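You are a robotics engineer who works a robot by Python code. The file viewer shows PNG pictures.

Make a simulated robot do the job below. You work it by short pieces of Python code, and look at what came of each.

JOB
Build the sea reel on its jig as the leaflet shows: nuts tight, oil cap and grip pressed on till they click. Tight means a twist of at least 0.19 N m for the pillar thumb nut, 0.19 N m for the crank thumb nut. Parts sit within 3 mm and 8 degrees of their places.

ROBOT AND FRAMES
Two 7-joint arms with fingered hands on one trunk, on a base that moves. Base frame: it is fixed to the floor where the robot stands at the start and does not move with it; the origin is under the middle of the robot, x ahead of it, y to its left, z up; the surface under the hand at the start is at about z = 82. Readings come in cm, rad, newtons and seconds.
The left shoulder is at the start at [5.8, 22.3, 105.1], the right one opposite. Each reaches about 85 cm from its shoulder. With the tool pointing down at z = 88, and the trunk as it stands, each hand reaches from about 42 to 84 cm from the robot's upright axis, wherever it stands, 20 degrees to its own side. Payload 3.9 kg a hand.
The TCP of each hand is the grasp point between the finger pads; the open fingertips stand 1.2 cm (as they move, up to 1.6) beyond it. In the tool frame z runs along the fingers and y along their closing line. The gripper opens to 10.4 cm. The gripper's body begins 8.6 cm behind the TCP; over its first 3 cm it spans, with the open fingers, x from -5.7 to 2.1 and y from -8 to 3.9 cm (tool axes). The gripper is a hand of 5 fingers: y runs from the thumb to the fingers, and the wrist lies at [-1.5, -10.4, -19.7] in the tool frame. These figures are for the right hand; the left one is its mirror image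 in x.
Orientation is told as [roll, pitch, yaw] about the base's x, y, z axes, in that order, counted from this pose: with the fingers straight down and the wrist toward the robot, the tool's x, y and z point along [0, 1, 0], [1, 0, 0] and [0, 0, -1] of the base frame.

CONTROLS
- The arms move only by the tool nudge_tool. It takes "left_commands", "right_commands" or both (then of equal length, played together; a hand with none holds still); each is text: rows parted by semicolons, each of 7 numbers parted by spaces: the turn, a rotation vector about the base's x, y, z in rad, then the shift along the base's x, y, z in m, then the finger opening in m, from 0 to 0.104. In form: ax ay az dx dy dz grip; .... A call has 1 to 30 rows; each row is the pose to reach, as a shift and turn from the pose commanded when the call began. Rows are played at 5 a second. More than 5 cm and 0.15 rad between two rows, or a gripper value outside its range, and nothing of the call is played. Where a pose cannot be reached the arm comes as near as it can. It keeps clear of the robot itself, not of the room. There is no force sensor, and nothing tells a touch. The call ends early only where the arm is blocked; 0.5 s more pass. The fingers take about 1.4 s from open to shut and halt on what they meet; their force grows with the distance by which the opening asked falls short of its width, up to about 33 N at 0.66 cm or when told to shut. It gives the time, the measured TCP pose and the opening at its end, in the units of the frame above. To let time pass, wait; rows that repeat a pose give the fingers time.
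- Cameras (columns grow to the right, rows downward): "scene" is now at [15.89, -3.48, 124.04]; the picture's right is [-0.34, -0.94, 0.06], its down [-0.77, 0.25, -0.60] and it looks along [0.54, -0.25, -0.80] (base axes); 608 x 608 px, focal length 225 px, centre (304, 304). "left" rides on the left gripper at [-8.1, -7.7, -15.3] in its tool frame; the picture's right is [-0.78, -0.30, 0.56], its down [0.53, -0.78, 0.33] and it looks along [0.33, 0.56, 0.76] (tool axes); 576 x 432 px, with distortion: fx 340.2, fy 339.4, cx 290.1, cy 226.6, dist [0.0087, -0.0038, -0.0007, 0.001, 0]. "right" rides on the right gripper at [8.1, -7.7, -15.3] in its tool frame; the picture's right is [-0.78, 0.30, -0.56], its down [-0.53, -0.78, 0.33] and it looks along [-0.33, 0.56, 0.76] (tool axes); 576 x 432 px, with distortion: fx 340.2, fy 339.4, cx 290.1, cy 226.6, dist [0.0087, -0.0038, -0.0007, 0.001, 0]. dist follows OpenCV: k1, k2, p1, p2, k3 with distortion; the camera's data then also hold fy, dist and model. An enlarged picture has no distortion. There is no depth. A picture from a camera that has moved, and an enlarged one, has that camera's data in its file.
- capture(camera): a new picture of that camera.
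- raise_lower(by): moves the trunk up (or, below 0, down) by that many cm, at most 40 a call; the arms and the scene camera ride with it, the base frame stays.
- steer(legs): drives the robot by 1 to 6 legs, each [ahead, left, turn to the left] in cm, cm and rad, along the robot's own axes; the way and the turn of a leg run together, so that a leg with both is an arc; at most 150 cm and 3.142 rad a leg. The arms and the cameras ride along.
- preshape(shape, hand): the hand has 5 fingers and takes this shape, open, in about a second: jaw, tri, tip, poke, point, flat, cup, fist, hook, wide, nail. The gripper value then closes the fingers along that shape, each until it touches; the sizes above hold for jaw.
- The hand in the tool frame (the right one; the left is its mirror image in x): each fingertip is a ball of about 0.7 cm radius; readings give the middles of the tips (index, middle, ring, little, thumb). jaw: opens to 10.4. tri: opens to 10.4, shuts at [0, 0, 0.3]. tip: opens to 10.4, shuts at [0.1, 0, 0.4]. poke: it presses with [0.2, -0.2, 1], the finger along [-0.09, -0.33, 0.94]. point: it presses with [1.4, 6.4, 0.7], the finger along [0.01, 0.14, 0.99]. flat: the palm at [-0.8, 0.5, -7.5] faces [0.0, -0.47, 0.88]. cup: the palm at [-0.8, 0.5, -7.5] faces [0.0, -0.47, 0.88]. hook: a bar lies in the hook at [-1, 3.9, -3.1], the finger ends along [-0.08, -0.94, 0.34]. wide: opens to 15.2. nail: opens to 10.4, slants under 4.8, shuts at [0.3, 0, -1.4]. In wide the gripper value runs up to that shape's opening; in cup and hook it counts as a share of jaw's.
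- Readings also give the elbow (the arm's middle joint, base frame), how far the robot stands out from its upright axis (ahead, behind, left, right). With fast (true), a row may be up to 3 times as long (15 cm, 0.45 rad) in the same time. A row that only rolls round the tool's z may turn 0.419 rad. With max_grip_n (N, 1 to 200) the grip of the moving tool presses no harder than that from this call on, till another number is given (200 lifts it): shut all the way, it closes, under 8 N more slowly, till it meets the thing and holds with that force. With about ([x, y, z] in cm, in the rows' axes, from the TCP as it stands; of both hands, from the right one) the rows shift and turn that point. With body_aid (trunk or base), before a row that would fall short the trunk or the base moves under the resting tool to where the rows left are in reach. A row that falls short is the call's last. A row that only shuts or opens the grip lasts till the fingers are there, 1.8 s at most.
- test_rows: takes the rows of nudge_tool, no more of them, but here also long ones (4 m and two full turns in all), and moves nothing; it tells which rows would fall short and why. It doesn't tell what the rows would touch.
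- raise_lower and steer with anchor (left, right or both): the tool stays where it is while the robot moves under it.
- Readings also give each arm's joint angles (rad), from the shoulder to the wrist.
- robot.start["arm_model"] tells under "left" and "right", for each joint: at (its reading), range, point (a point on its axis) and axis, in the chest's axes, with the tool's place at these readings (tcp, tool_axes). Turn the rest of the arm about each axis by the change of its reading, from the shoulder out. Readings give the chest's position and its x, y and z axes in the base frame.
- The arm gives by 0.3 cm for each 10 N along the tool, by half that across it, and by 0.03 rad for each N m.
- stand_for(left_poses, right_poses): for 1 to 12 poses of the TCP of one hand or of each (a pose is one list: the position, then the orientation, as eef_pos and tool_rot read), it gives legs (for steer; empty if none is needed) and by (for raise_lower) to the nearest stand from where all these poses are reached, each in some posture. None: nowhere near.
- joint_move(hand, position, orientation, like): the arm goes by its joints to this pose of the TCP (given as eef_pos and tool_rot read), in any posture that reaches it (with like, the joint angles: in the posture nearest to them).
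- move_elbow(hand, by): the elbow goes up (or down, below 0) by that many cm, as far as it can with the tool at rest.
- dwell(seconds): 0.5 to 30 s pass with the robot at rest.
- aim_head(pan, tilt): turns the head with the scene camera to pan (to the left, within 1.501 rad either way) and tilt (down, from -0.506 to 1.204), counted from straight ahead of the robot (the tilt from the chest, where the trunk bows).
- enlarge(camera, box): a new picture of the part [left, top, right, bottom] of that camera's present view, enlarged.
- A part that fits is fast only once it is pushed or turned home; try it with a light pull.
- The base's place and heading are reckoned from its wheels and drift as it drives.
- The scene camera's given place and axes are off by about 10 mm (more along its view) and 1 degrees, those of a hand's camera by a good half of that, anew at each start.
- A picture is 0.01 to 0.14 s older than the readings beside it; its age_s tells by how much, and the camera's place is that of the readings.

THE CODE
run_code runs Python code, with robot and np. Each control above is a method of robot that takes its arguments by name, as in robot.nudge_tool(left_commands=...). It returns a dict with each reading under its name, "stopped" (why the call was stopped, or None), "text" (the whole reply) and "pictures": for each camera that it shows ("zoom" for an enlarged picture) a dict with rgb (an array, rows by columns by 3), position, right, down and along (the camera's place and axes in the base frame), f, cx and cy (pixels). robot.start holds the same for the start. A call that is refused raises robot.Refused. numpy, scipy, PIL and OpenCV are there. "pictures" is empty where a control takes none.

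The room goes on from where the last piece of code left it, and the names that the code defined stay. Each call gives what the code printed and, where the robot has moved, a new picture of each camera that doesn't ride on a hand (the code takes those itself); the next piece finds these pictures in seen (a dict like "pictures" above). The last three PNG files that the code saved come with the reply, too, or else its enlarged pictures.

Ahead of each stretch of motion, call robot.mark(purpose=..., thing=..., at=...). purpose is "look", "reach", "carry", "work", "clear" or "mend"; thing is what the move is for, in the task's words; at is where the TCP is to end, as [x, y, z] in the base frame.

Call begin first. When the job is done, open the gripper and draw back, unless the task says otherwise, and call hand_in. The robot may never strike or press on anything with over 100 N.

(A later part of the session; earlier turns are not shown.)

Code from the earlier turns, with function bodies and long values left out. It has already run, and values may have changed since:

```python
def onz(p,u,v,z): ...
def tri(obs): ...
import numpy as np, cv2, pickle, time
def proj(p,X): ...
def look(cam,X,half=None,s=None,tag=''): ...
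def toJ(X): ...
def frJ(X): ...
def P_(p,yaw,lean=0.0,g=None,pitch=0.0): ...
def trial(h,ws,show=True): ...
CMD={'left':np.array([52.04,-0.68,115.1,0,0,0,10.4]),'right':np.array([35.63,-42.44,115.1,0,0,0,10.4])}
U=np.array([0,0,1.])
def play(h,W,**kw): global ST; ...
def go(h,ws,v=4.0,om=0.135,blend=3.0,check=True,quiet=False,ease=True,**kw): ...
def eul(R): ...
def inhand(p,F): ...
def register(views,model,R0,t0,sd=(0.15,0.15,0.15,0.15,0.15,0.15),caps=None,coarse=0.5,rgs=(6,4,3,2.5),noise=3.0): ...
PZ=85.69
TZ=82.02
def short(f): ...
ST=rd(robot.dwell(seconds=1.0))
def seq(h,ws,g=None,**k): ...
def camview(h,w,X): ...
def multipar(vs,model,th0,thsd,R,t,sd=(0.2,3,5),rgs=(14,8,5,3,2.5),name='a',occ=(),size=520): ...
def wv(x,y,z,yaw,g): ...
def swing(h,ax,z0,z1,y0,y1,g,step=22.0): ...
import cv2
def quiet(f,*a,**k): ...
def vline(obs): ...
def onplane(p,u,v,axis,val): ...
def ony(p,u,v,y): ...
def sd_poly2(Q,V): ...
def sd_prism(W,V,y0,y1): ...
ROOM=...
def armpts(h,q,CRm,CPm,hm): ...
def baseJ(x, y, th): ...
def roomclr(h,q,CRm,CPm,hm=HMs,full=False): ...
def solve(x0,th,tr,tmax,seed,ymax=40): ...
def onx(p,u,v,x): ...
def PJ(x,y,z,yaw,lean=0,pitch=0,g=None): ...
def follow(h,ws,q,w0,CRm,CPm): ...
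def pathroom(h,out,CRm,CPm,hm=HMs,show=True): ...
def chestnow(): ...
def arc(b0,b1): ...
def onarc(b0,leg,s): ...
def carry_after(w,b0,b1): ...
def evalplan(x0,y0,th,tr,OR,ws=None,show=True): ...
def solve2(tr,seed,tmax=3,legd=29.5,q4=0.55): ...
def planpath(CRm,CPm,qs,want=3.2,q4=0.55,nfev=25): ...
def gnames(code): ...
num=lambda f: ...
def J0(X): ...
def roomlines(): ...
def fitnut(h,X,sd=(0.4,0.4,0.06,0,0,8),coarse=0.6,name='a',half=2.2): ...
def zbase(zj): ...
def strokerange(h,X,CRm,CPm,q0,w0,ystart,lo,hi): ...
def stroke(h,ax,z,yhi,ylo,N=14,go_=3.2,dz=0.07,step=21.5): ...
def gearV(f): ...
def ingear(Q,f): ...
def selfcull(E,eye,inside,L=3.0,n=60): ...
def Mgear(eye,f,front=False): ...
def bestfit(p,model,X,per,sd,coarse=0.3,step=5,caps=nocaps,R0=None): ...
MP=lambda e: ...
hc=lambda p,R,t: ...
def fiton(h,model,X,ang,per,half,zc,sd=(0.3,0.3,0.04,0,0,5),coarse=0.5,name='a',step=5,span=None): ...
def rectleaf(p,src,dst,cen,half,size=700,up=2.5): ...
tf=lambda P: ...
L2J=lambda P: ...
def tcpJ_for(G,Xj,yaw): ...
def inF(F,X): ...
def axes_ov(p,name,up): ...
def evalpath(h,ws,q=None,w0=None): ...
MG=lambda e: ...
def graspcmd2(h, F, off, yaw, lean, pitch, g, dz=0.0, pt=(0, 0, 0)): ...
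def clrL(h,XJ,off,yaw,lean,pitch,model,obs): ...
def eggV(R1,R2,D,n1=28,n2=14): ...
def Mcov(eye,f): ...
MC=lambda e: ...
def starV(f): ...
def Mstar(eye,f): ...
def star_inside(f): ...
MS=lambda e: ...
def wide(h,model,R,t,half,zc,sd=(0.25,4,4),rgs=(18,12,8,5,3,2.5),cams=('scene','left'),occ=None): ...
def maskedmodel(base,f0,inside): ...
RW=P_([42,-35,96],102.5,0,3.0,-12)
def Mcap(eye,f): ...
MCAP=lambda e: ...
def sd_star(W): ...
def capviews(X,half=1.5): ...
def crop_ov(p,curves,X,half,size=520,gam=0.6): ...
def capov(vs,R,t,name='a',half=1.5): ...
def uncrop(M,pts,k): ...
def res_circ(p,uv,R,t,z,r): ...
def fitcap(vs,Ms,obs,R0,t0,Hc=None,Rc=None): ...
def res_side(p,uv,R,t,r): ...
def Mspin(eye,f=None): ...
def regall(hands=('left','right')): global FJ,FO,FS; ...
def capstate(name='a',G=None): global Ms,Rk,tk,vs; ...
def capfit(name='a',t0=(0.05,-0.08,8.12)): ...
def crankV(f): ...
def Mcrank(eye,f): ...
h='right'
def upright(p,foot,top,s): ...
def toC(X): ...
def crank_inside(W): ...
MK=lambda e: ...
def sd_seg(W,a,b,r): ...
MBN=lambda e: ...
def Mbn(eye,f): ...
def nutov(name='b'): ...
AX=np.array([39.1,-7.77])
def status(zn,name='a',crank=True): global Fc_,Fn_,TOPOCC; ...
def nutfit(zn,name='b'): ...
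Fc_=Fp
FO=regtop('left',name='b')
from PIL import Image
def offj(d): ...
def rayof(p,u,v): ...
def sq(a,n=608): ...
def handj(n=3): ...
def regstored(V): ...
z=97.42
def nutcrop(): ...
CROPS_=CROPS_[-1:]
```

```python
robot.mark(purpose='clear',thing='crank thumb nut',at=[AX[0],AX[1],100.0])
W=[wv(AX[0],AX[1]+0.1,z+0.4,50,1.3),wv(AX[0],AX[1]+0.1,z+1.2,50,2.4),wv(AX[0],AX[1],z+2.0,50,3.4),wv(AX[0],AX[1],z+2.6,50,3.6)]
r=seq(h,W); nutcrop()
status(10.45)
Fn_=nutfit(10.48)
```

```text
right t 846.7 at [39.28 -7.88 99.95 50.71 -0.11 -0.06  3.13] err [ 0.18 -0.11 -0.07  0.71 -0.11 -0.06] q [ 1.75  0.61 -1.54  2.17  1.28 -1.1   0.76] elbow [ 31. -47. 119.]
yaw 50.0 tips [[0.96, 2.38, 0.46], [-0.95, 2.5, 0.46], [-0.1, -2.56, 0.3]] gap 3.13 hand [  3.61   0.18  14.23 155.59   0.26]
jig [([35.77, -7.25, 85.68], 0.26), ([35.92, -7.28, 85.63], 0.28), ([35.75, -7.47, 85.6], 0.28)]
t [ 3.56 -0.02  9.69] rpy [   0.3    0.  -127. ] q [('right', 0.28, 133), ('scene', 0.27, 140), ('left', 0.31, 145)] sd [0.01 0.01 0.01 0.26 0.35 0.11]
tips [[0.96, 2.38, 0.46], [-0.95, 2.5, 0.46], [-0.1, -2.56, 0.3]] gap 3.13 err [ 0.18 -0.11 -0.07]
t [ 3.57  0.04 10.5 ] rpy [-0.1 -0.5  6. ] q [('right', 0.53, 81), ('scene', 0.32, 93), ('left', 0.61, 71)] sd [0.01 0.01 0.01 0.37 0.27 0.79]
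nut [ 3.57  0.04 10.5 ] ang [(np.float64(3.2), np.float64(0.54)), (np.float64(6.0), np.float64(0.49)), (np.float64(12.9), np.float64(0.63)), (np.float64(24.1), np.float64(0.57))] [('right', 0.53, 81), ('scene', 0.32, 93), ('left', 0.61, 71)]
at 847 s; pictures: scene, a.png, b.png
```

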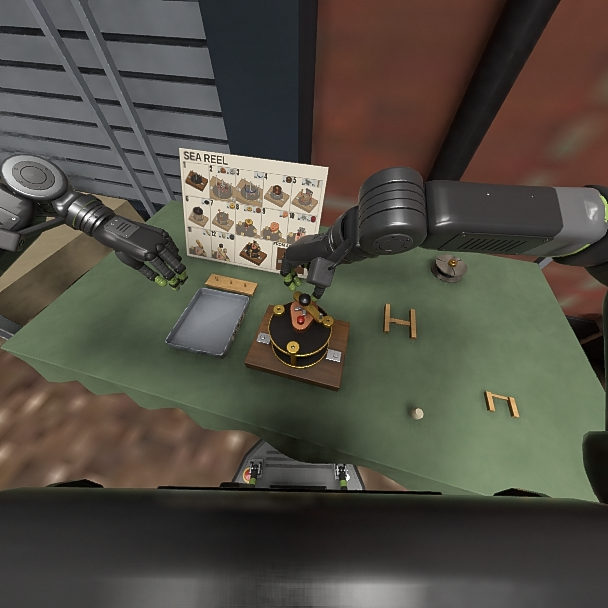

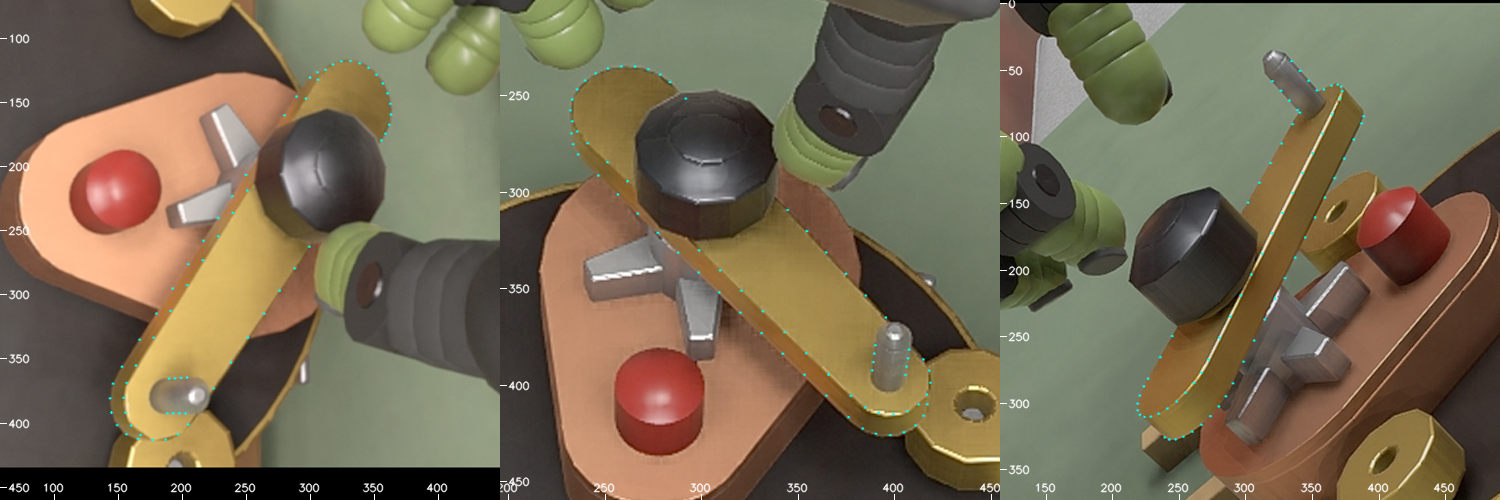

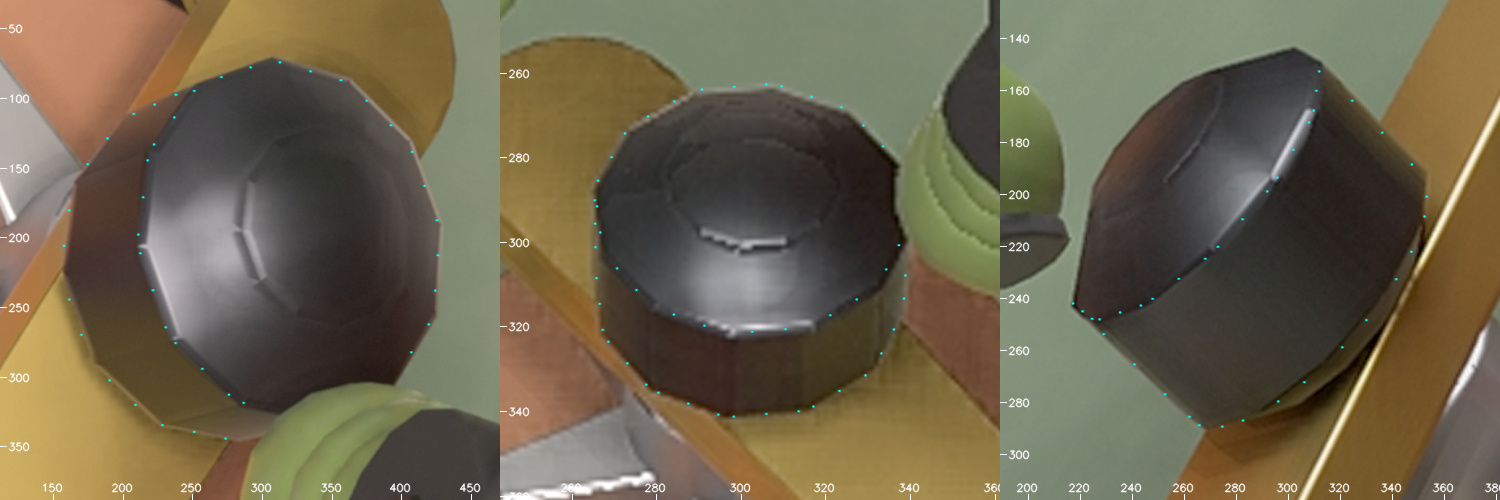

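```python
robot.mark(purpose='look',thing='crank thumb nut (measure the pad friction to know the twist given)',at=[AX[0],AX[1],97.62])
z0=97.62
W=swing(h,AX,100.0,100.0,50,72,3.4,step=23)
W=[wv(AX[0],AX[1],100.02,y_,3.4) for y_ in (69,88,107,125)]+[wv(AX[0],AX[1],zz,125,3.2) for zz in (99.0,98.2,97.8,z0)]+[wv(AX[0],AX[1],z0,125,0)]*4
r=seq(h,W,max_grip_n=12)
LOG=[]
def rec():
    a=handj(1)[0]; LOG.append((CMD[h][2],a[2],ST['right_eef_pos'][2]))
    print('cmd z',round(CMD[h][2],2),'cam',a.round(2),'give',round(a[2]+PZ-CMD[h][2],2),'read',round(ST['right_eef_pos'][2]-CMD[h][2],2),[ST['right_fingertips'][i] for i in (0,1,4)],ST['right_finger_gap'])
rec(); Image.fromarray(look('left',inF(FO,[3.56,0,11.3]),half=3.5)['rgb']).save('a.png')
```

```text
right t 850.3 at [ 39.24  -8.08  97.74 125.42  -0.17  -0.23   1.68] err [ 0.14 -0.31  0.12  0.42 -0.17 -0.23] q [ 1.54  0.46 -1.39  1.68  2.05 -1.36 -1.01] elbow [ 33. -43. 113.]
cmd z 97.62 cam [   3.6     0.04   11.8  -130.28    0.48] give -0.13 read 0.12 [[0.97, 1.53, 0.42], [-0.89, 1.48, 0.41], [-0.05, -1.9, 0.33]] 1.68
at 850 s; pictures: scene, a.png
```

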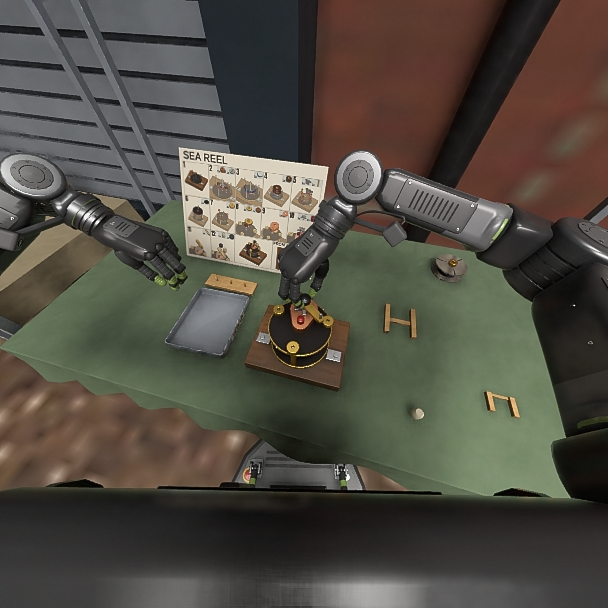

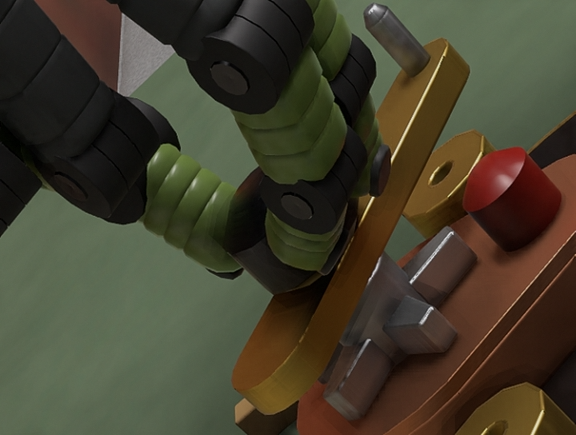

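```python
for dz in (0.35,0.7,1.05):
    r=play(h,[wv(AX[0],AX[1],z0-dz,125,0)]); rec()
    if LOG[-1][1]-np.mean([ST['right_fingertips'][i][2] for i in (0,1,4)])<10.85: break
Image.fromarray(look('left',inF(FO,[3.56,0,11.3]),half=3.5)['rgb']).save('a.png')
```

```text
cmd z 97.27 cam [   3.55    0.14   11.77 -129.87    1.25] give 0.19 read 0.28 [[0.97, 1.53, 0.42], [-0.7, 1.51, 0.33], [-0.02, -1.79, 0.3]] 1.77
cmd z 96.92 cam [   3.58    0.06   11.62 -130.2     0.5 ] give 0.39 read 0.5 [[0.97, 1.53, 0.42], [-0.88, 1.4, 0.35], [-0.02, -1.79, 0.3]] 1.88
cmd z 96.57 cam [   3.56    0.08   11.47 -130.18    0.49] give 0.59 read 0.75 [[0.97, 1.53, 0.42], [-0.88, 1.4, 0.35], [-0.05, -1.95, 0.28]] 1.89
at 852 s; pictures: scene, a.png
```

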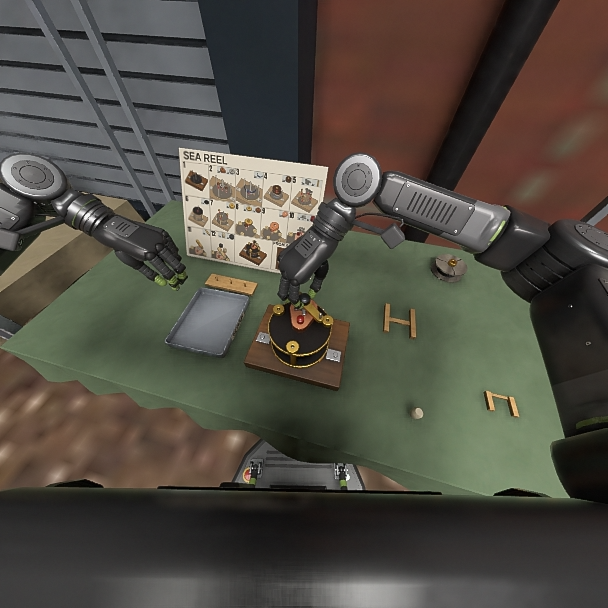

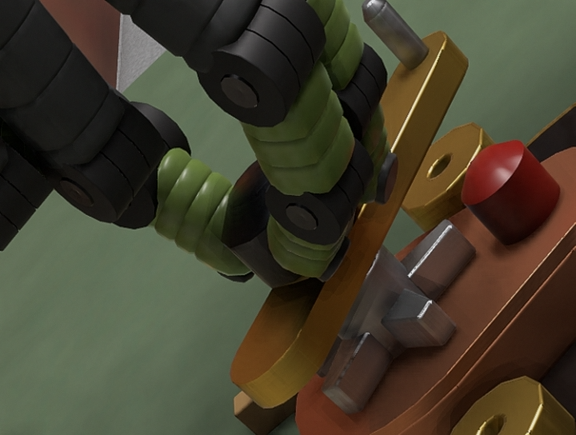

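```python
PIN=frJ(Fc_['R']@np.array([5,0,0.7])+Fc_['t']+[0,0,PZ]); print('pin base',PIN.round(2))
GP=np.array([20.4,-31.5])
RW9=P_((43,-35,101),102.5,0,3.0,-12)
print(camview('right',RW9,[PIN,PIN+[0,0,4]]),camview('right',RW,[PIN,PIN+[0,0,4]]))
ws=[wv(AX[0],AX[1],101.5,125,3.4),P_((41,-20,102),113,0,3.0,-6),RW9]
ok,mar,out=evalpath('right',ws); print(ok,mar); pathroom('right',out,*chestnow(),show=True)
for yw in (-60,-90,-120,-150):
    ws_=[P_((34,-2,103),(-102.5+yw)/2,0,3.2,-6),P_((21,-31,92),yw,0,3.2,-2),P_((20.4,-31.5,84.4),yw,0,3.2,-2)]
    ok,mar,out=evalpath('left',ws_); print(yw,ok,mar)
```

```text
pin base [ 35.29 -11.35  96.08]
(array([[285., 116.,  40.],
       [308.,  90.,  39.]]), array([ 37., -47., 114.])) (array([[321.,  90.,  38.],
       [349.,  59.,  37.]]), array([ 36., -47., 109.]))
True [1.376 0.857 1.18  0.788 0.544 0.442 1.671]
ok True end q [ 1.44  1.1  -1.22  1.53  2.32 -1.56 -1.33]
    board (22.1, 'wrist', [3.0, 0.0, 98.0])
    prop (25.3, 'hand', [3.0, 0.0, 98.0])
    foot (24.7, 'hand', [3.0, 0.0, 98.0])
    wall (32.8, 'wrist', [14.0, -25.0, 101.0])
    poleN (69.1, 'hand', [3.0, 0.0, 98.0])
    poleF (78.8, 'hand', [3.0, 0.0, 98.0])
    table (16.8, 'hand', [3.0, 0.0, 98.0])
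    poleR (14.7, 'upper', [14.0, -25.0, 101.0])
    reel (0.4, 'hand', [3.0, 0.0, 98.0])
-60 True [1.637 0.132 0.854 0.167 0.713 0.431 1.806]
-90 True [1.659 0.233 0.953 0.299 0.713 0.418 1.796]
-120 True [1.673 0.215 1.025 0.45  0.712 0.404 1.786]
-150 True [1.665 0.089 1.076 0.592 0.712 0.39  1.776]
at 852 s; pictures: none, as the robot has not moved
```

```python
robot.mark(purpose='clear',thing='crank thumb nut',at=list(RW[:3]))
r=seq(h,[wv(AX[0],AX[1],97.25,125,0),wv(AX[0],AX[1],97.3,125,3.4),wv(AX[0],AX[1],98.2,125,3.4)],max_grip_n=12)
ws=[wv(AX[0],AX[1],101.5,125,3.4),P_((41,-22,101),112,0,3.0,-7),RW]
ok,mar,out=evalpath('right',ws); print(ok,mar); pathroom('right',out,*chestnow(),show=True)
go('right',ws,v=4.0,blend=2.0)
```

```text
right t 854.1 at [ 39.05  -7.98  98.39 125.31  -0.17   0.     3.44] err [-0.05 -0.21  0.19  0.31 -0.17  0.  ] q [ 1.55  0.46 -1.38  1.68  2.06 -1.38 -1.01] elbow [ 33. -43. 113.]
True [1.38  0.853 1.202 0.784 0.569 0.528 1.593]
ok True end q [ 1.33  1.13 -1.24  1.57  2.29 -1.48 -1.41]
    board (22.9, 'wrist', [3.0, 0.0, 100.0])
    prop (26.1, 'hand', [3.0, 0.0, 100.0])
    foot (25.9, 'hand', [3.0, 0.0, 100.0])
    wall (33.8, 'wrist', [13.0, -25.0, 96.0])
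    poleN (69.1, 'hand', [3.0, 0.0, 100.0])
    poleF (78.8, 'hand', [3.0, 0.0, 100.0])
    table (14.6, 'hand', [13.0, -25.0, 96.0])
    poleR (13.5, 'upper', [13.0, -25.0, 96.0])
    reel (1.1, 'hand', [3.0, 0.0, 100.0])
right t 856.9 at [ 41.97 -35.37  95.97 102.79  -0.23 -11.86   3.15] err [-0.03 -0.37 -0.03  0.29 -0.23  0.14] q [ 1.34  1.14 -1.25  1.58  2.3  -1.48 -1.41] elbow [ 18. -59. 111.]
   tips [[0.72, 2.17, 0.42], [-0.76, 2.31, 0.39], [-2.51, -0.71, -5.49], [-3.67, -0.79, -6.24], [-0.04, -2.4, 0.27]] chest [-0.03, -7.34, 115.36]
at 857 s; pictures: scene
```

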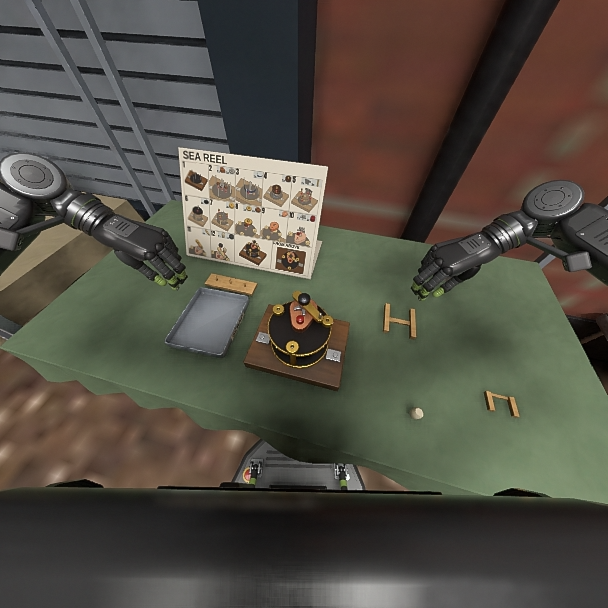

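```python
status(10.48,name='b')
Fn_=quiet(nutfit,10.48,'c'); print(Fn_['t'].round(2),eul(Fn_['R']).round(1))
Xg=np.r_[GP,TZ+1.4]
pgs=look('scene',Xg,half=2.2); pgl=look('left',Xg,half=2.2)
print(pgs['f'],pgl['f'])
def cropat(p_,X,n=70,size=600):
    u,v=np.ravel(proj(p_,X))[:2]; u,v=int(round(u)),int(round(v)); H_,W_=p_['rgb'].shape[:2]
    im=cv2.copyMakeBorder(p_['rgb'],n,n,n,n,cv2.BORDER_CONSTANT)[v:v+2*n,u:u+2*n]
    return (255*np.clip(cv2.resize(im,(size,size),interpolation=cv2.INTER_CUBIC)/220.,0,1)**0.8).astype(np.uint8)
Image.fromarray(np.hstack([cropat(pgs,Xg),cropat(pgl,Xg,100)])).save('a.png')
```

```text
jig [([35.76, -7.23, 85.68], 0.28), ([35.91, -7.28, 85.62], 0.27), ([35.72, -7.66, 85.62], 0.27)]
t [ 3.55 -0.04  9.69] rpy [  -0.2   -0.1 -127.3] q [('right', 0.38, 140), ('scene', 0.25, 140), ('left', 0.51, 145)] sd [0.01 0.01 0.   0.21 0.28 0.11]
tips [[0.72, 2.17, 0.42], [-0.76, 2.31, 0.39], [-0.04, -2.4, 0.27]] gap 3.15 err [-0.03 -0.37 -0.03]
[ 3.54  0.03 10.48] [0.4 0.2 3.7]
1347.4 2045.1
at 857 s; pictures: c.png, a.png
```

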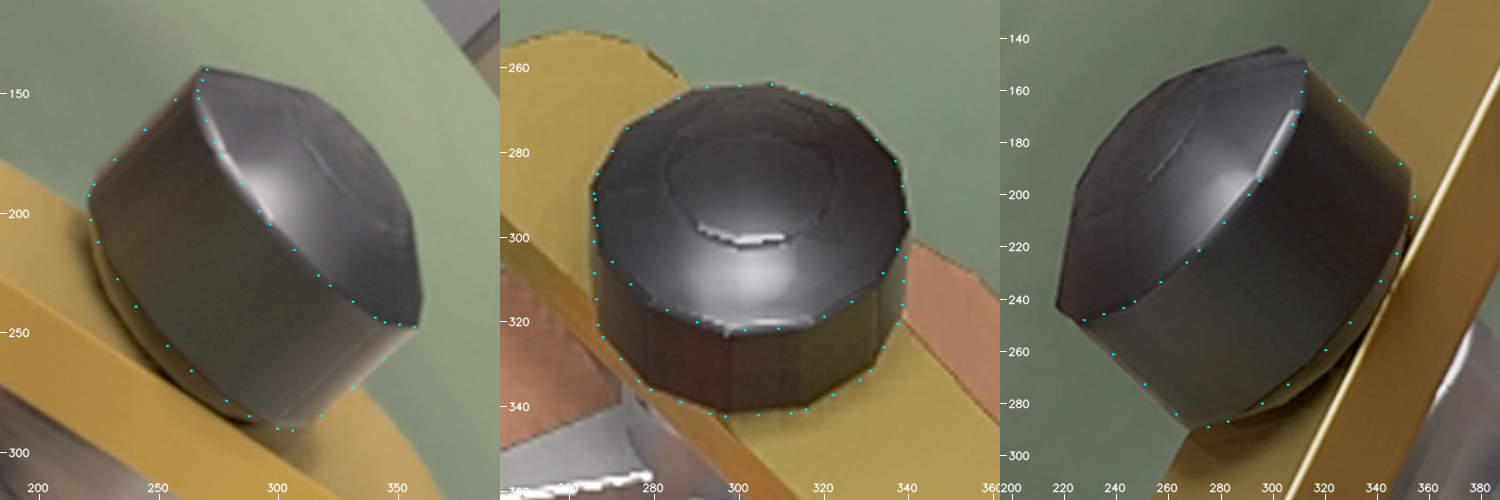

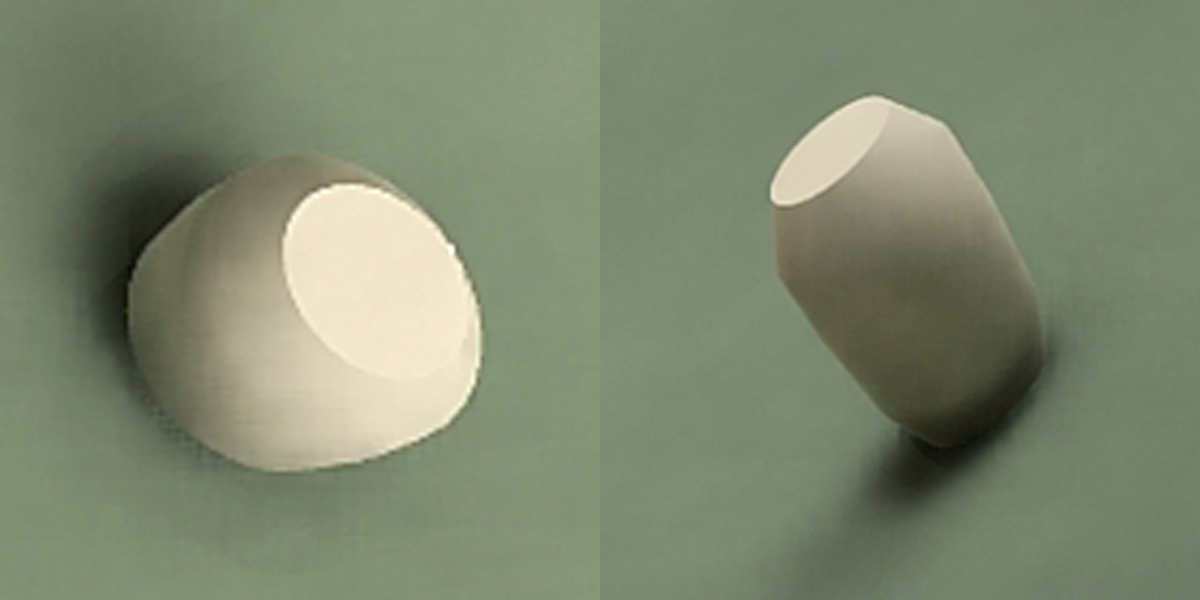

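```python
def Mgrip(eye,f):
    b=np.arctan2(eye[1],eye[0]); d=np.hypot(eye[0],eye[1])
    prof=[(0,f['R0']),(f['z1'],f['R1']),((f['z1']+f['z2'])/2,f['Rm']),(f['z2'],f['R2']),(f['H'],f['Rt'])]
    ph=[]
    for (za,ra),(zb,rb) in zip(prof[:-1],prof[1:]):
        al=np.arctan2(ra-rb,zb-za); c=(np.cos(al)*ra+np.sin(al)*(za-eye[2]))/(np.cos(al)*d); ph.append(np.arccos(np.clip(c,-1,1)))
    ph=[0.0]+ph+[np.pi]; E=[]
    def arc(z,r,a0,a1,n):
        a=a0+(a1-a0)*(np.arange(n)+0.5)/n
        return (np.c_[r*np.cos(a),r*np.sin(a),np.full(n,z)],np.c_[-np.sin(a),np.cos(a),np.zeros(n)])
    for s in (1,-1):
        for i,(z_,r_) in enumerate(prof[:-1]):
            n=int(round((ph[i+1]-ph[i])*r_/0.16))
            if n>0: E.append(arc(z_,r_,b+s*ph[i],b+s*ph[i+1],n))
        for i,((za,ra),(zb,rb)) in enumerate(zip(prof[:-1],prof[1:])):
            if 0.02<ph[i+1]<np.pi-0.02:
                a=b+s*ph[i+1]; A=np.array([ra*np.cos(a),ra*np.sin(a),za]); B=np.array([rb*np.cos(a),rb*np.sin(a),zb]); n=3 if i in (0,3) else 6
                k=(np.arange(n)+0.5)/n; E.append((A+k[:,None]*(B-A),np.tile((B-A)/np.linalg.norm(B-A),(n,1))))
    E.append(arc(f['H'],f['Rt'],b-np.pi,b+np.pi,28))
    return E
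GR0=dict(R0=0.7,z1=0.5,R1=0.95,Rm=1.04,z2=2.6,R2=0.95,H=3.1,Rt=0.7)
# first guess from the top face's centre in both pictures
def px(p_,X,n,cx,cy,size=600):
    u,v=np.ravel(proj(p_,X))[:2]; return (int(round(u))-n+(cx+0.5)*2*n/size-0.5,int(round(v))-n+(cy+0.5)*2*n/size-0.5)
us=px(pgs,Xg,70,378,281); ul=px(pgl,Xg,100,231,151)
print(us,ul)
print(short(tri)[:300]); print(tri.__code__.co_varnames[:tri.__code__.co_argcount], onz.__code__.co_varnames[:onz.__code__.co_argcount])
```

```text
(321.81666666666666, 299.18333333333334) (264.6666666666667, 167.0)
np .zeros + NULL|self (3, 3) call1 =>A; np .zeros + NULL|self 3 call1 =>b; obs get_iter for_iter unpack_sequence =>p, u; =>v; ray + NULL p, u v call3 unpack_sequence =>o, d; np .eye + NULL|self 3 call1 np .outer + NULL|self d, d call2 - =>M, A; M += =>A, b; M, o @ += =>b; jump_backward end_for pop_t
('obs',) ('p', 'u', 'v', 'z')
at 857 s; pictures: none, as the robot has not moved
```

```python
T_=tri([(pgs,)+us,(pgl,)+ul]); print(T_)
Tt=np.array(T_[0] if isinstance(T_,tuple) else T_,float).ravel()[:3]
Fl=quiet(register,[pgl],lambda eye:Mgrip(eye,GR0),np.eye(3),np.r_[Tt[:2],Tt[2]-3.1],(0.3,0.3,0.3,0,0,0)) if False else None
# fit each picture by itself, with the base on the table
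for p_,uv_ in ((pgs,us),(pgl,ul)):
    X0=np.array(onz(p_,uv_[0],uv_[1],TZ+3.1)); 
    F_=multipar([p_],Mgrip,GR0,dict(R0=0.1,z1=0.2,R1=0.1,Rm=0.1,z2=0.3,R2=0.1,H=0.3,Rt=0.1),np.eye(3),np.r_[X0[:2],TZ],sd=(0.15,0.01,0),rgs=(10,6,4,3,2.5),name='a' if p_ is pgs else 'b')
    print(F_['t'].round(2),F_['q'])
    if p_ is pgl: Fgl=F_
    else: Fgs=F_
```

```text
(array([ 20.223, -31.323,  85.107]), [0.0, 0.0])
t [ 20.23 -31.31  82.02] rpy [ 0. -0. -0.] q [('scene', 0.21, 97)] sd [0.03 0.08 0.14 0.01 0.01 0.  ]
{'R0': 0.705, 'z1': 0.606, 'R1': 0.92, 'Rm': 1.048, 'z2': 2.488, 'R2': 1.041, 'H': 3.114, 'Rt': 0.705}
[ 20.23 -31.31  82.02] [('scene', 0.21, 97)]
t [ 20.24 -31.3   82.04] rpy [-0. -0. -0.] q [('left', 0.24, 80)] sd [0.04 0.13 0.07 0.01 0.01 0.  ]
{'R0': 0.725, 'z1': 0.576, 'R1': 0.882, 'Rm': 1.041, 'z2': 2.489, 'R2': 1.033, 'H': 3.089, 'Rt': 0.699}
[ 20.24 -31.3   82.04] [('left', 0.24, 80)]
at 857 s; pictures: a.png, b.png
```

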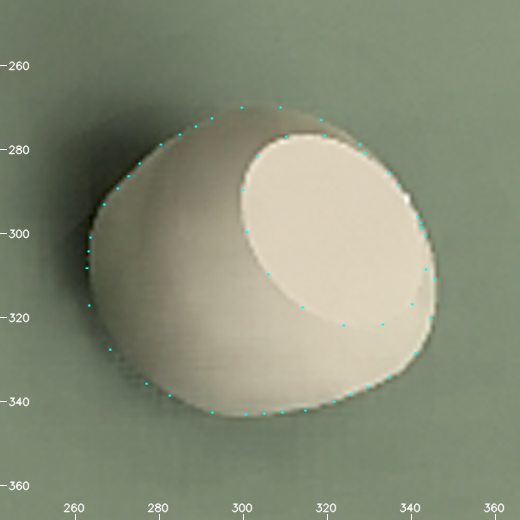

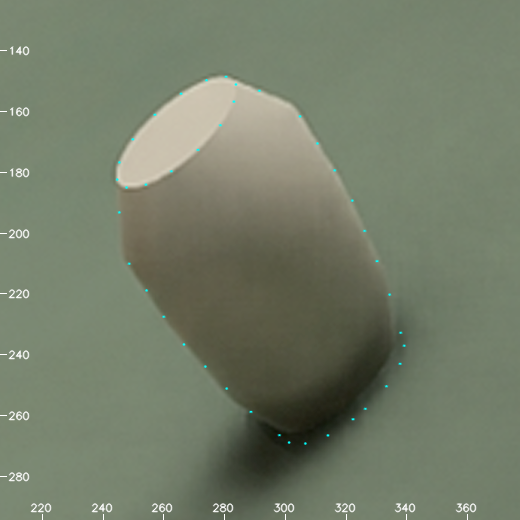

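```python
h='left'
GP=np.array([20.235,-31.305])
YG=-110
ws=[P_((29,2,101.5),-105,0,3.0,-6),P_((22,-20,98),-108,0,3.4,-3),P_((GP[0],GP[1],90.5),YG,0,3.5,-2),P_((GP[0],GP[1],87.3),YG,0,3.5,-2)]
ok,mar,out=evalpath(h,ws+[P_((GP[0],GP[1],84.3),YG,0,3.5,-2)]); print(ok,mar); pathroom(h,out,*chestnow(),show=True)
print(trial(h,ws+[P_((GP[0],GP[1],84.3),YG,0,3.5,-2)],show=False)[1])
print(ST['stands out'],ST['left_shape'],camview(h,ws[-1],[np.r_[GP,TZ],np.r_[GP,TZ+3]]))
```

```text
True [1.637 0.239 0.993 0.195 0.703 0.409 1.783]
ok True end q [ 1.14 -0.14 -1.57  1.74  1.14 -1.04 -0.06]
    board (26.5, 'hand', [-1.0, 27.0, 98.0])
    prop (27.0, 'hand', [-1.0, 27.0, 98.0])
    foot (27.1, 'upper', [-9.0, -27.0, 86.0])
    wall (55.1, 'wrist', [-1.0, 27.0, 98.0])
    poleN (24.0, 'upper', [-8.0, 11.0, 101.0])
    poleF (51.9, 'wrist', [-1.0, 27.0, 98.0])
    table (3.2, 'hand', [-9.0, -27.0, 84.0])
    poleR (41.6, 'hand', [-9.0, -27.0, 89.0])
    reel (2.0, 'fore', [-9.0, -27.0, 84.0])
every row is in reach
[51.3, 38.5, 58.0, 58.1] tri (array([[334., 308.,  23.],
       [311., 298.,  21.]]), array([ 15., -21., 102.]))
at 857 s; pictures: scene
```

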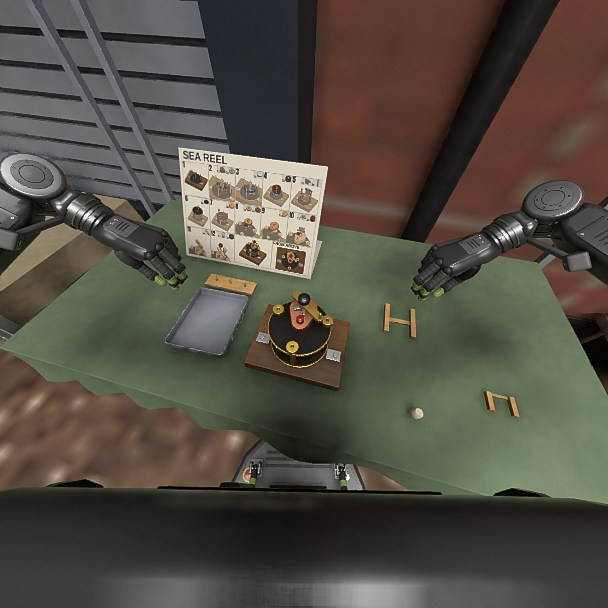

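```python
print(ROOM['reel'] if isinstance(ROOM,dict) else [r_ for r_ in ROOM if 'reel' in str(r_)])
print(short(pathroom)[:1500])
for yg in (-60,-75,-90,-110,-130):
  for pt in (-2,):
    ws_=[P_((29,2,101.5),(2*-102.5+yg)/3,0,3.0,-6),P_((22,-20,98),(-102.5+3*yg)/4,0,3.4,-3),P_((GP[0],GP[1],90.5),yg,0,3.5,pt),P_((GP[0],GP[1],84.3),yg,0,3.5,pt)]
    ok,mar,out=evalpath(h,ws_); print(yg,ok,mar.round(2)); 
    import io,contextlib
    s_=io.StringIO()
    with contextlib.redirect_stdout(s_): pathroom(h,out,*chestnow(),show=True)
    print([l.strip() for l in s_.getvalue().split('\n') if 'reel' in l or 'end q' in l])
```

```text
<function <lambda> at 0x7f85e32fa8e0>
build_map =>best; out get_iter for_iter unpack_sequence =>w, q; =>ok; roomclr + NULL h, q CRm, CPm hm True call6 unpack_sequence =>o; pop_top =>_; o .items + NULL|self call0 get_iter for_iter unpack_sequence =>k, v; k, best contains_op if_true v 0 [] best, k [] 0 [] bool(<) if_true jump_backward v 0 [] v 1 [] toJ + NULL w None 3 binary_slice call1 .round + NULL|self 0 call1 .tolist + NULL|self call0 L3 best, k store_subscr jump_backward end_for pop_top jump_backward end_for pop_top show to_bool if_false print + NULL 'ok' all + NULL <fn> make_function out get_iter call0 call1 'end q' out -1 [] 1 [] .round + NULL|self 2 call1 call4 pop_top best .items + NULL|self call0 get_iter k v swap L0 swap get_iter for_iter unpack_sequence =>k, v; print + NULL '   ' k, v call3 list_append jump_backward end_for pop_top pop_top =>k; =>v; best RET; swap pop_top swap =>v; =>k; reraise
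-60 False [1.6  0.13 0.84 0.03 0.7  0.43 1.79]
['ok False end q [ 1.17 -0.25 -1.73  1.91  0.52 -1.4   1.16]', "reel (1.4, 'upper', [-9.0, -27.0, 84.0])"]
-75 True [1.62 0.2  0.89 0.07 0.7  0.42 1.79]
['ok True end q [ 1.14 -0.18 -1.67  1.9   0.63 -1.23  0.83]', "reel (2.0, 'upper', [-9.0, -27.0, 84.0])"]
-90 True [1.63 0.24 0.94 0.12 0.7  0.42 1.79]
['ok True end q [ 1.14 -0.14 -1.62  1.86  0.82 -1.1   0.47]', "reel (2.4, 'fore', [-9.0, -27.0, 84.0])"]
-110 True [1.64 0.24 0.99 0.19 0.7  0.41 1.78]
['ok True end q [ 1.14 -0.14 -1.57  1.74  1.14 -1.04 -0.06]', "reel (2.0, 'fore', [-9.0, -27.0, 84.0])"]
-130 True [1.65 0.19 1.04 0.26 0.7  0.4  1.78]
['ok True end q [ 1.14 -0.2  -1.53  1.58  1.44 -1.12 -0.58]', "reel (0.4, 'fore', [-9.0, -27.0, 84.0])"]
at 857 s; pictures: none, as the robot has not moved
```

```python
print(short(ROOM['reel'])); print(short(roomclr)[:2500])
print(ST['trunk travel left (down, up)'],ST['left_elbow'],ST['chest position'])
```

```text
np .minimum .reduce + NULL|self sd_cyl + NULL W (0, 0) 7.6 82 PZ 8.0 + call5 sd_cyl + NULL W (3.5, 0) 3.0 82 PZ 9.7 + call5 sd_cyl + NULL W (3.5, 0) 1.3 82 PZ 12.4 + call5 sd_seg + NULL W 4.9 2.0 PZ 10.4 + L3 0.6 -4.1 PZ 10.2 + L3 1.1 call4 sd_cyl + NULL W (0.63, -4.1) 1.0 PZ 10 + PZ 13.3 + call5 L5 call1 RET;
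armpts + NULL h, q CRm, CPm hm call5 unpack_sequence =>W, r; =>nm, p; =>R; toJ + NULL W call1 =>WJ; build_map =>out; ROOM .items + NULL|self call0 get_iter for_iter unpack_sequence =>k, f; f WJ call1 r - =>d; k ('table', 'foot') contains_op if_false d np .where + NULL|self np .linalg .norm + NULL|self W, p - 1 ('axis',) call_kw 4.6 < 2.0 0 call3 + =>d; full to_bool if_false round + NULL float + NULL d .min + NULL|self call0 call1 1 call2 nm, d .argmin + NULL|self call0 [] L2 jump_forward d out, k store_subscr jump_backward end_for pop_top out, p R L3 RET;
[-26.8, 12.4] [19.37, 43.28, 107.23] [-0.03, -7.34, 115.36]
at 857 s; pictures: none, as the robot has not moved
```

```python
def nearreel(h,q):
    C,c=chestnow(); W_,r_,nm_,p_,R_=armpts(h,q,C,c,hm if 'hm' in globals() else None); d=ROOM['reel'](toJ(W_))-r_
    nm_=np.array(nm_)
    for k in dict.fromkeys(nm_):
        i=np.where(nm_==k)[0]; j=i[d[i].argmin()]; print('  ',k,W_[j].round(1),r_[j].round(1),d[j].round(1),' from',W_[i[0]].round(0),'to',W_[i[-1]].round(0))
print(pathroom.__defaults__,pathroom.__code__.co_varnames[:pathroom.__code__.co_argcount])
ws_=[P_((29,2,101.5),-100,0,3.0,-6),P_((22,-20,98),-97,0,3.4,-3),P_((GP[0],GP[1],90.5),-95,0,3.5,-2),P_((GP[0],GP[1],84.3),-95,0,3.5,-2)]
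ok,mar,out=evalpath(h,ws_)
try: nearreel(h,out[-1][1])
except Exception as e:
    import traceback; traceback.print_exc()
```

```text
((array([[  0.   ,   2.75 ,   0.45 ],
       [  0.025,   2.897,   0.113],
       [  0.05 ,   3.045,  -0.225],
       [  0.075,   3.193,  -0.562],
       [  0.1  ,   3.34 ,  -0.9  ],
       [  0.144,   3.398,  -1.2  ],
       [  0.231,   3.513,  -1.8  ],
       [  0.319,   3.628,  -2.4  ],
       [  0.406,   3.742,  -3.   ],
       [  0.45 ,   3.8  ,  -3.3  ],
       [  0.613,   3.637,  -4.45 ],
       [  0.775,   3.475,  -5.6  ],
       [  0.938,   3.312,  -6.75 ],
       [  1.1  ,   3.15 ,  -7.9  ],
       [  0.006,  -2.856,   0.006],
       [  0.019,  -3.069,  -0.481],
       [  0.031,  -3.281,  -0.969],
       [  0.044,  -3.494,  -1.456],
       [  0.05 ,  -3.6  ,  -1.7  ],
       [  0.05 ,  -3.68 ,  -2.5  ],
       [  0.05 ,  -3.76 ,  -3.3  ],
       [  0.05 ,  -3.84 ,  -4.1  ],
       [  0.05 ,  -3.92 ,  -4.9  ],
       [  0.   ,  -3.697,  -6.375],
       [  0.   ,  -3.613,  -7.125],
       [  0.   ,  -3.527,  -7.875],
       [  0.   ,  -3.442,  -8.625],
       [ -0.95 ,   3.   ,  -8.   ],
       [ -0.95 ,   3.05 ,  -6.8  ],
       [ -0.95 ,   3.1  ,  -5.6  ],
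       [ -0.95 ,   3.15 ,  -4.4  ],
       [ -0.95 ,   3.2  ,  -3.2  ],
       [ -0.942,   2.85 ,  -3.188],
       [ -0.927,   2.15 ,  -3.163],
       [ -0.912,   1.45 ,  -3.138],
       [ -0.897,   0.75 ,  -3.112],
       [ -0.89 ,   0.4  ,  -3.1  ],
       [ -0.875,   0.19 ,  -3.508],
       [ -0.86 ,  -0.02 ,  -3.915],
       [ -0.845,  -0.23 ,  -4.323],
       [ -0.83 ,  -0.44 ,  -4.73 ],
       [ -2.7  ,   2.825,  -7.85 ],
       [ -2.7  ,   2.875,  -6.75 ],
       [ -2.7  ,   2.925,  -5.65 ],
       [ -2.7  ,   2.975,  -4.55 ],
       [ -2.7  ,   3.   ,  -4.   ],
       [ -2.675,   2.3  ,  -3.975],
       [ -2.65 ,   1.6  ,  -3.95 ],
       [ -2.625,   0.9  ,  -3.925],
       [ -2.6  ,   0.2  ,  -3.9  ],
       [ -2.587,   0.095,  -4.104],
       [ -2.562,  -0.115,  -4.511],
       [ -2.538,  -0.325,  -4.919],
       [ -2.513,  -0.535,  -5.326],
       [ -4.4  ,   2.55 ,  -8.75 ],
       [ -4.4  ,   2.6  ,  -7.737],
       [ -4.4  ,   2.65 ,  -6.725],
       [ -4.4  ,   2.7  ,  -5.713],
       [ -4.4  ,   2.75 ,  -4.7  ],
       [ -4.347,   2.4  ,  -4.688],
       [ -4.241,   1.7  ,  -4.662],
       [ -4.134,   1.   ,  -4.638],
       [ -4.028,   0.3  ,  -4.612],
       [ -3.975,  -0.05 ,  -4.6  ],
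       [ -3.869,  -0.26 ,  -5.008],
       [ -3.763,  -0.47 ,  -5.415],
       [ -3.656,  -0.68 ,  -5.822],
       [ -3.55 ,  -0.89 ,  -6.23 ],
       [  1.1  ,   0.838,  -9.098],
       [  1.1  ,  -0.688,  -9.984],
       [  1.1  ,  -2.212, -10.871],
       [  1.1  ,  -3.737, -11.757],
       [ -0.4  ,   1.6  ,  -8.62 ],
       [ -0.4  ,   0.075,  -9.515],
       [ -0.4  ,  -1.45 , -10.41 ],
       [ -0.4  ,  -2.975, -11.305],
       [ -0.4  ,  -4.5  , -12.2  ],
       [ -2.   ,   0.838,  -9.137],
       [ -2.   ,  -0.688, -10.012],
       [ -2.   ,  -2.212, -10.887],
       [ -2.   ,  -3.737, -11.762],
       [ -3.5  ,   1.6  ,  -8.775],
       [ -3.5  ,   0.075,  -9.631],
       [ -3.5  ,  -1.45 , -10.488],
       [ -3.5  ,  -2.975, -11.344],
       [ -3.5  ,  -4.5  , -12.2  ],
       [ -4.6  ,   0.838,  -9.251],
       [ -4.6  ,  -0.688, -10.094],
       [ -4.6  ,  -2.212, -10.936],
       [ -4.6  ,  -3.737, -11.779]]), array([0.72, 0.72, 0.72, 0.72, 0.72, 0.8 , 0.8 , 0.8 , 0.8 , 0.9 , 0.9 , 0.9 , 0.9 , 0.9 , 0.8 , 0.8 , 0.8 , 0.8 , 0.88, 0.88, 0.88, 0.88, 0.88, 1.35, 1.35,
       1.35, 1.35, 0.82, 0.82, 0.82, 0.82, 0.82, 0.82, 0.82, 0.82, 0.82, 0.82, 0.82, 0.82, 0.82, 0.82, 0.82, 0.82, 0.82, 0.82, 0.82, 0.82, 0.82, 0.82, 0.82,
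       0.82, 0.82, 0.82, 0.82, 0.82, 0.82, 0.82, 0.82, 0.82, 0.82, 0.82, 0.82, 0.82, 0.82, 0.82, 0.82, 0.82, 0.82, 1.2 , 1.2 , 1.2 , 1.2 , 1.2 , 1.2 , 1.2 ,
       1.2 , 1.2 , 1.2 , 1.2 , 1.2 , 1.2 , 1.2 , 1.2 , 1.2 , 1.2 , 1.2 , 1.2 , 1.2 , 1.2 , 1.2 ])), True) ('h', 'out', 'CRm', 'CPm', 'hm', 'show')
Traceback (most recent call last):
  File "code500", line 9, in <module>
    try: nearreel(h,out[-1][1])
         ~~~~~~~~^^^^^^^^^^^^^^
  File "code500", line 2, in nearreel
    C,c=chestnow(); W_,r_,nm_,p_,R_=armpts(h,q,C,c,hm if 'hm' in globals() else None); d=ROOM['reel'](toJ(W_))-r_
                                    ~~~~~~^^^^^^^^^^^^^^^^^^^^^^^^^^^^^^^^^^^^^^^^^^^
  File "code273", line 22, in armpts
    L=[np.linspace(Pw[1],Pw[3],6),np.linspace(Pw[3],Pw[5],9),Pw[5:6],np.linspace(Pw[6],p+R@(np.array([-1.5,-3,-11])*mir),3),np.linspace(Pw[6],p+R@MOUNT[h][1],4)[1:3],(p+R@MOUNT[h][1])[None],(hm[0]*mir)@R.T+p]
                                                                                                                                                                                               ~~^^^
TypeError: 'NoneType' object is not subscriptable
at 857 s; pictures: none, as the robot has not moved
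```

```python
HM0=pathroom.__defaults__[0]
def nearreel(h,q,dz=0):
    C,c=chestnow(); W_,r_,nm_,p_,R_=armpts(h,q,C,c+dz*U,HM0); d=ROOM['reel'](toJ(W_))-r_
    nm_=np.array(nm_)
    for k in dict.fromkeys(nm_):
        i=np.where(nm_==k)[0]; j=i[d[i].argmin()]; print('  ',k,W_[j].round(1),r_[j].round(1),d[j].round(1),' from',W_[i[0]].round(0),'to',W_[i[-1]].round(0))
nearreel(h,out[-1][1])
for dz in (5,10):
    C,c=chestnow(); w0=CMD[h].copy(); w0[2]+=dz
    o2=follow(h,ws_,np.array(ST[h+'_joint angles']),w0,C,c+dz*U); print(dz,all(o[2] for o in o2),o2[-1][1].round(2)); nearreel(h,o2[-1][1],dz)
```

```text
upper [ 32.5   8.1 100. ] 7.5 2.8  from [  4.  15. 115.] to [ 32.   8. 100.]
   fore [ 30.    1.  100.9] 5.2 2.4  from [ 32.   8. 100.] to [ 23. -20. 104.]
   wrist [ 22.7 -20.4 103.7] 5.5 9.2  from [ 23. -20. 104.] to [ 23. -20. 104.]
   neck [ 22.4 -23.8  99.4] 3.5 11.3  from [ 22. -24.  99.] to [ 22. -28.  95.]
   brk [ 19.2 -23.3  99.4] 1.3 15.1  from [ 19. -23.  99.] to [ 16. -23.  99.]
   cam [ 12.9 -22.4  99.3] 3.0 17.6  from [ 13. -22.  99.] to [ 13. -22.  99.]
   hand [ 24.1 -26.7  96.3] 1.2 14.0  from [ 20. -34.  84.] to [ 25. -28.  96.]
5 True [ 0.95 -0.11 -1.6   1.76  0.78 -1.07  0.21]
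   upper [29.3  9.  99.9] 7.5 4.2  from [  4.  15. 120.] to [ 29.   9. 100.]
   fore [ 26.8  -2.  101.3] 5.2 2.9  from [ 29.   9. 100.] to [ 23. -20. 104.]
   wrist [ 22.7 -20.4 103.7] 5.5 9.2  from [ 23. -20. 104.] to [ 23. -20. 104.]
   neck [ 22.4 -23.8  99.4] 3.5 11.3  from [ 22. -24.  99.] to [ 22. -28.  95.]
   brk [ 19.2 -23.3  99.4] 1.3 15.1  from [ 19. -23.  99.] to [ 16. -23.  99.]
   cam [ 12.9 -22.4  99.3] 3.0 17.6  from [ 13. -22.  99.] to [ 13. -22.  99.]
   hand [ 24.1 -26.7  96.3] 1.2 14.0  from [ 20. -34.  84.] to [ 25. -28.  96.]
10 True [ 0.78 -0.09 -1.57  1.67  0.69 -1.03  0.07]
   upper [ 25.8   9.7 100.9] 7.5 6.6  from [  4.  15. 125.] to [ 26.  10. 101.]
   fore [ 24.2  -5.4 102.3] 5.2 4.3  from [ 26.  10. 101.] to [ 23. -20. 104.]
   wrist [ 22.7 -20.4 103.7] 5.5 9.2  from [ 23. -20. 104.] to [ 23. -20. 104.]
   neck [ 22.4 -23.8  99.4] 3.5 11.3  from [ 22. -24.  99.] to [ 22. -28.  95.]
   brk [ 19.2 -23.3  99.4] 1.3 15.1  from [ 19. -23.  99.] to [ 16. -23.  99.]
   cam [ 12.9 -22.4  99.3] 3.0 17.6  from [ 13. -22.  99.] to [ 13. -22.  99.]
   hand [ 24.1 -26.7  96.3] 1.2 14.0  from [ 20. -34.  84.] to [ 25. -28.  96.]
at 857 s; pictures: none, as the robot has not moved
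```

```python
YG=-95
robot.mark(purpose='reach',thing='grip',at=[GP[0],GP[1],84.3])
ws=[P_((29,2,102),-100,0,3.0,-6),P_((22,-20,99),-97,0,3.4,-3),P_((GP[0],GP[1],91.5),YG,0,3.5,-2)]
go(h,ws,v=4.0,blend=4.0)
q_=np.array(ST['left_joint angles']); print(q_); nearreel(h,q_)
ok,mar,out=evalpath(h,[P_((GP[0],GP[1],84.3),YG,0,3.5,-2)]); print(ok,mar,out[-1][1].round(2)); nearreel(h,out[-1][1])
```

```text
left t 861.2 at [ 20.52 -32.05  91.5  -95.17   0.23  -1.95   3.5 ] err [ 0.29 -0.74  0.   -0.17  0.23  0.05] q [ 1.39 -0.18 -1.56  1.88  1.08 -1.07  0.45] elbow [ 35.   7. 108.]
   tips [[-0.91, 2.51, 0.37], [0.79, 2.43, 0.38], [2.51, -0.68, -5.66], [3.76, -0.83, -6.21], [-0.1, -2.53, 0.35]] chest [-0.04, -7.53, 115.38]
[ 1.388 -0.175 -1.557  1.878  1.079 -1.07   0.45 ]
   upper [ 35.1   6.7 107.7] 7.5 7.9  from [  4.  15. 115.] to [ 35.   7. 108.]
   fore [ 29.   -7.1 109.3] 5.2 7.2  from [ 35.   7. 108.] to [ 23. -21. 111.]
   wrist [ 22.8 -20.8 111. ] 5.5 13.4  from [ 23. -21. 111.] to [ 23. -21. 111.]
   neck [ 22.5 -24.3 106.7] 3.5 15.3  from [ 23. -24. 107.] to [ 22. -29. 103.]
   brk [ 19.3 -23.8 106.7] 1.3 19.0  from [ 19. -24. 107.] to [ 16. -23. 107.]
   cam [ 13.  -22.8 106.6] 3.0 20.8  from [ 13. -23. 107.] to [ 13. -23. 107.]
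   hand [ 20.7 -27.8  97.9] 1.4 17.0  from [ 20. -35.  91.] to [ 25. -28. 103.]
True [1.607 0.243 0.867 0.625 1.819 0.956 2.543] [ 1.26 -0.14 -1.7   1.84  0.93 -0.97  0.44]
   upper [ 34.1   7.7 103.6] 7.5 4.9  from [  4.  15. 115.] to [ 34.   8. 104.]
   fore [ 27.   -9.8 103.6] 5.2 3.7  from [ 34.   8. 104.] to [ 23. -20. 104.]
   wrist [ 22.7 -20.4 103.7] 5.5 9.2  from [ 23. -20. 104.] to [ 23. -20. 104.]
   neck [ 22.4 -23.8  99.4] 3.5 11.3  from [ 22. -24.  99.] to [ 22. -28.  95.]
   brk [ 19.2 -23.3  99.4] 1.3 15.1  from [ 19. -23.  99.] to [ 16. -23.  99.]
   cam [ 12.9 -22.4  99.3] 3.0 17.6  from [ 13. -22.  99.] to [ 13. -22.  99.]
   hand [ 24.2 -26.7  96.3] 1.2 14.0  from [ 20. -34.  84.] to [ 25. -28.  96.]
at 861 s; pictures: scene
```

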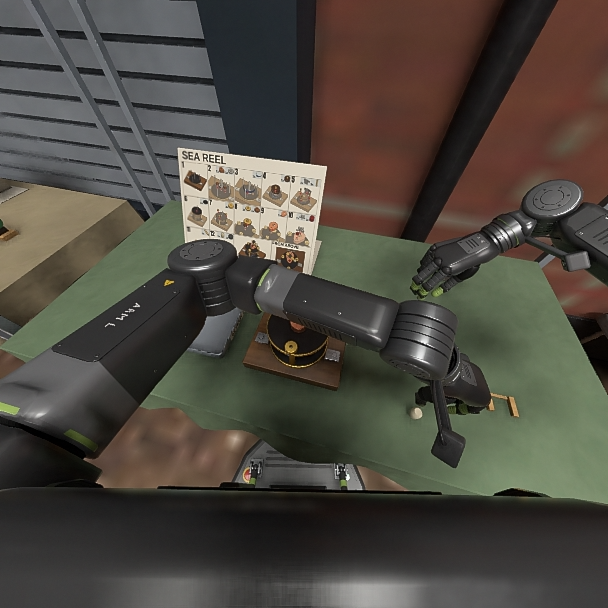

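```python
GR1=dict(R0=0.72,z1=0.55,R1=0.9,Rm=1.04,z2=2.45,R2=1.035,H=3.05,Rt=0.7)
pg2=look('left',np.r_[GP,TZ+1.5],half=2.6)
Fg=multipar([pg2],Mgrip,GR1,dict(R0=0.05,z1=0.1,R1=0.05,Rm=0.02,z2=0.05,R2=0.02,H=0.05,Rt=0.02),np.eye(3),np.r_[GP,TZ+0.03],sd=(0.2,0.01,0),rgs=(30,20,12,6,4,3,2.5),name='a',size=700)
print(Fg['q'],inhand(pg2,Fg)[1].round(2))
```

```text
t [ 20.24 -31.42  82.06] rpy [-0. -0.  0.] q [('left', 0.23, 94)] sd [0.05 0.06 0.14 0.01 0.01 0.  ]
{'R0': 0.677, 'z1': 0.617, 'R1': 0.935, 'Rm': 1.04, 'z2': 2.431, 'R2': 1.043, 'H': 3.035, 'Rt': 0.696}
[('left', 0.23, 94)] [-0.31 -0.86  9.32]
at 861 s; pictures: a.png
```

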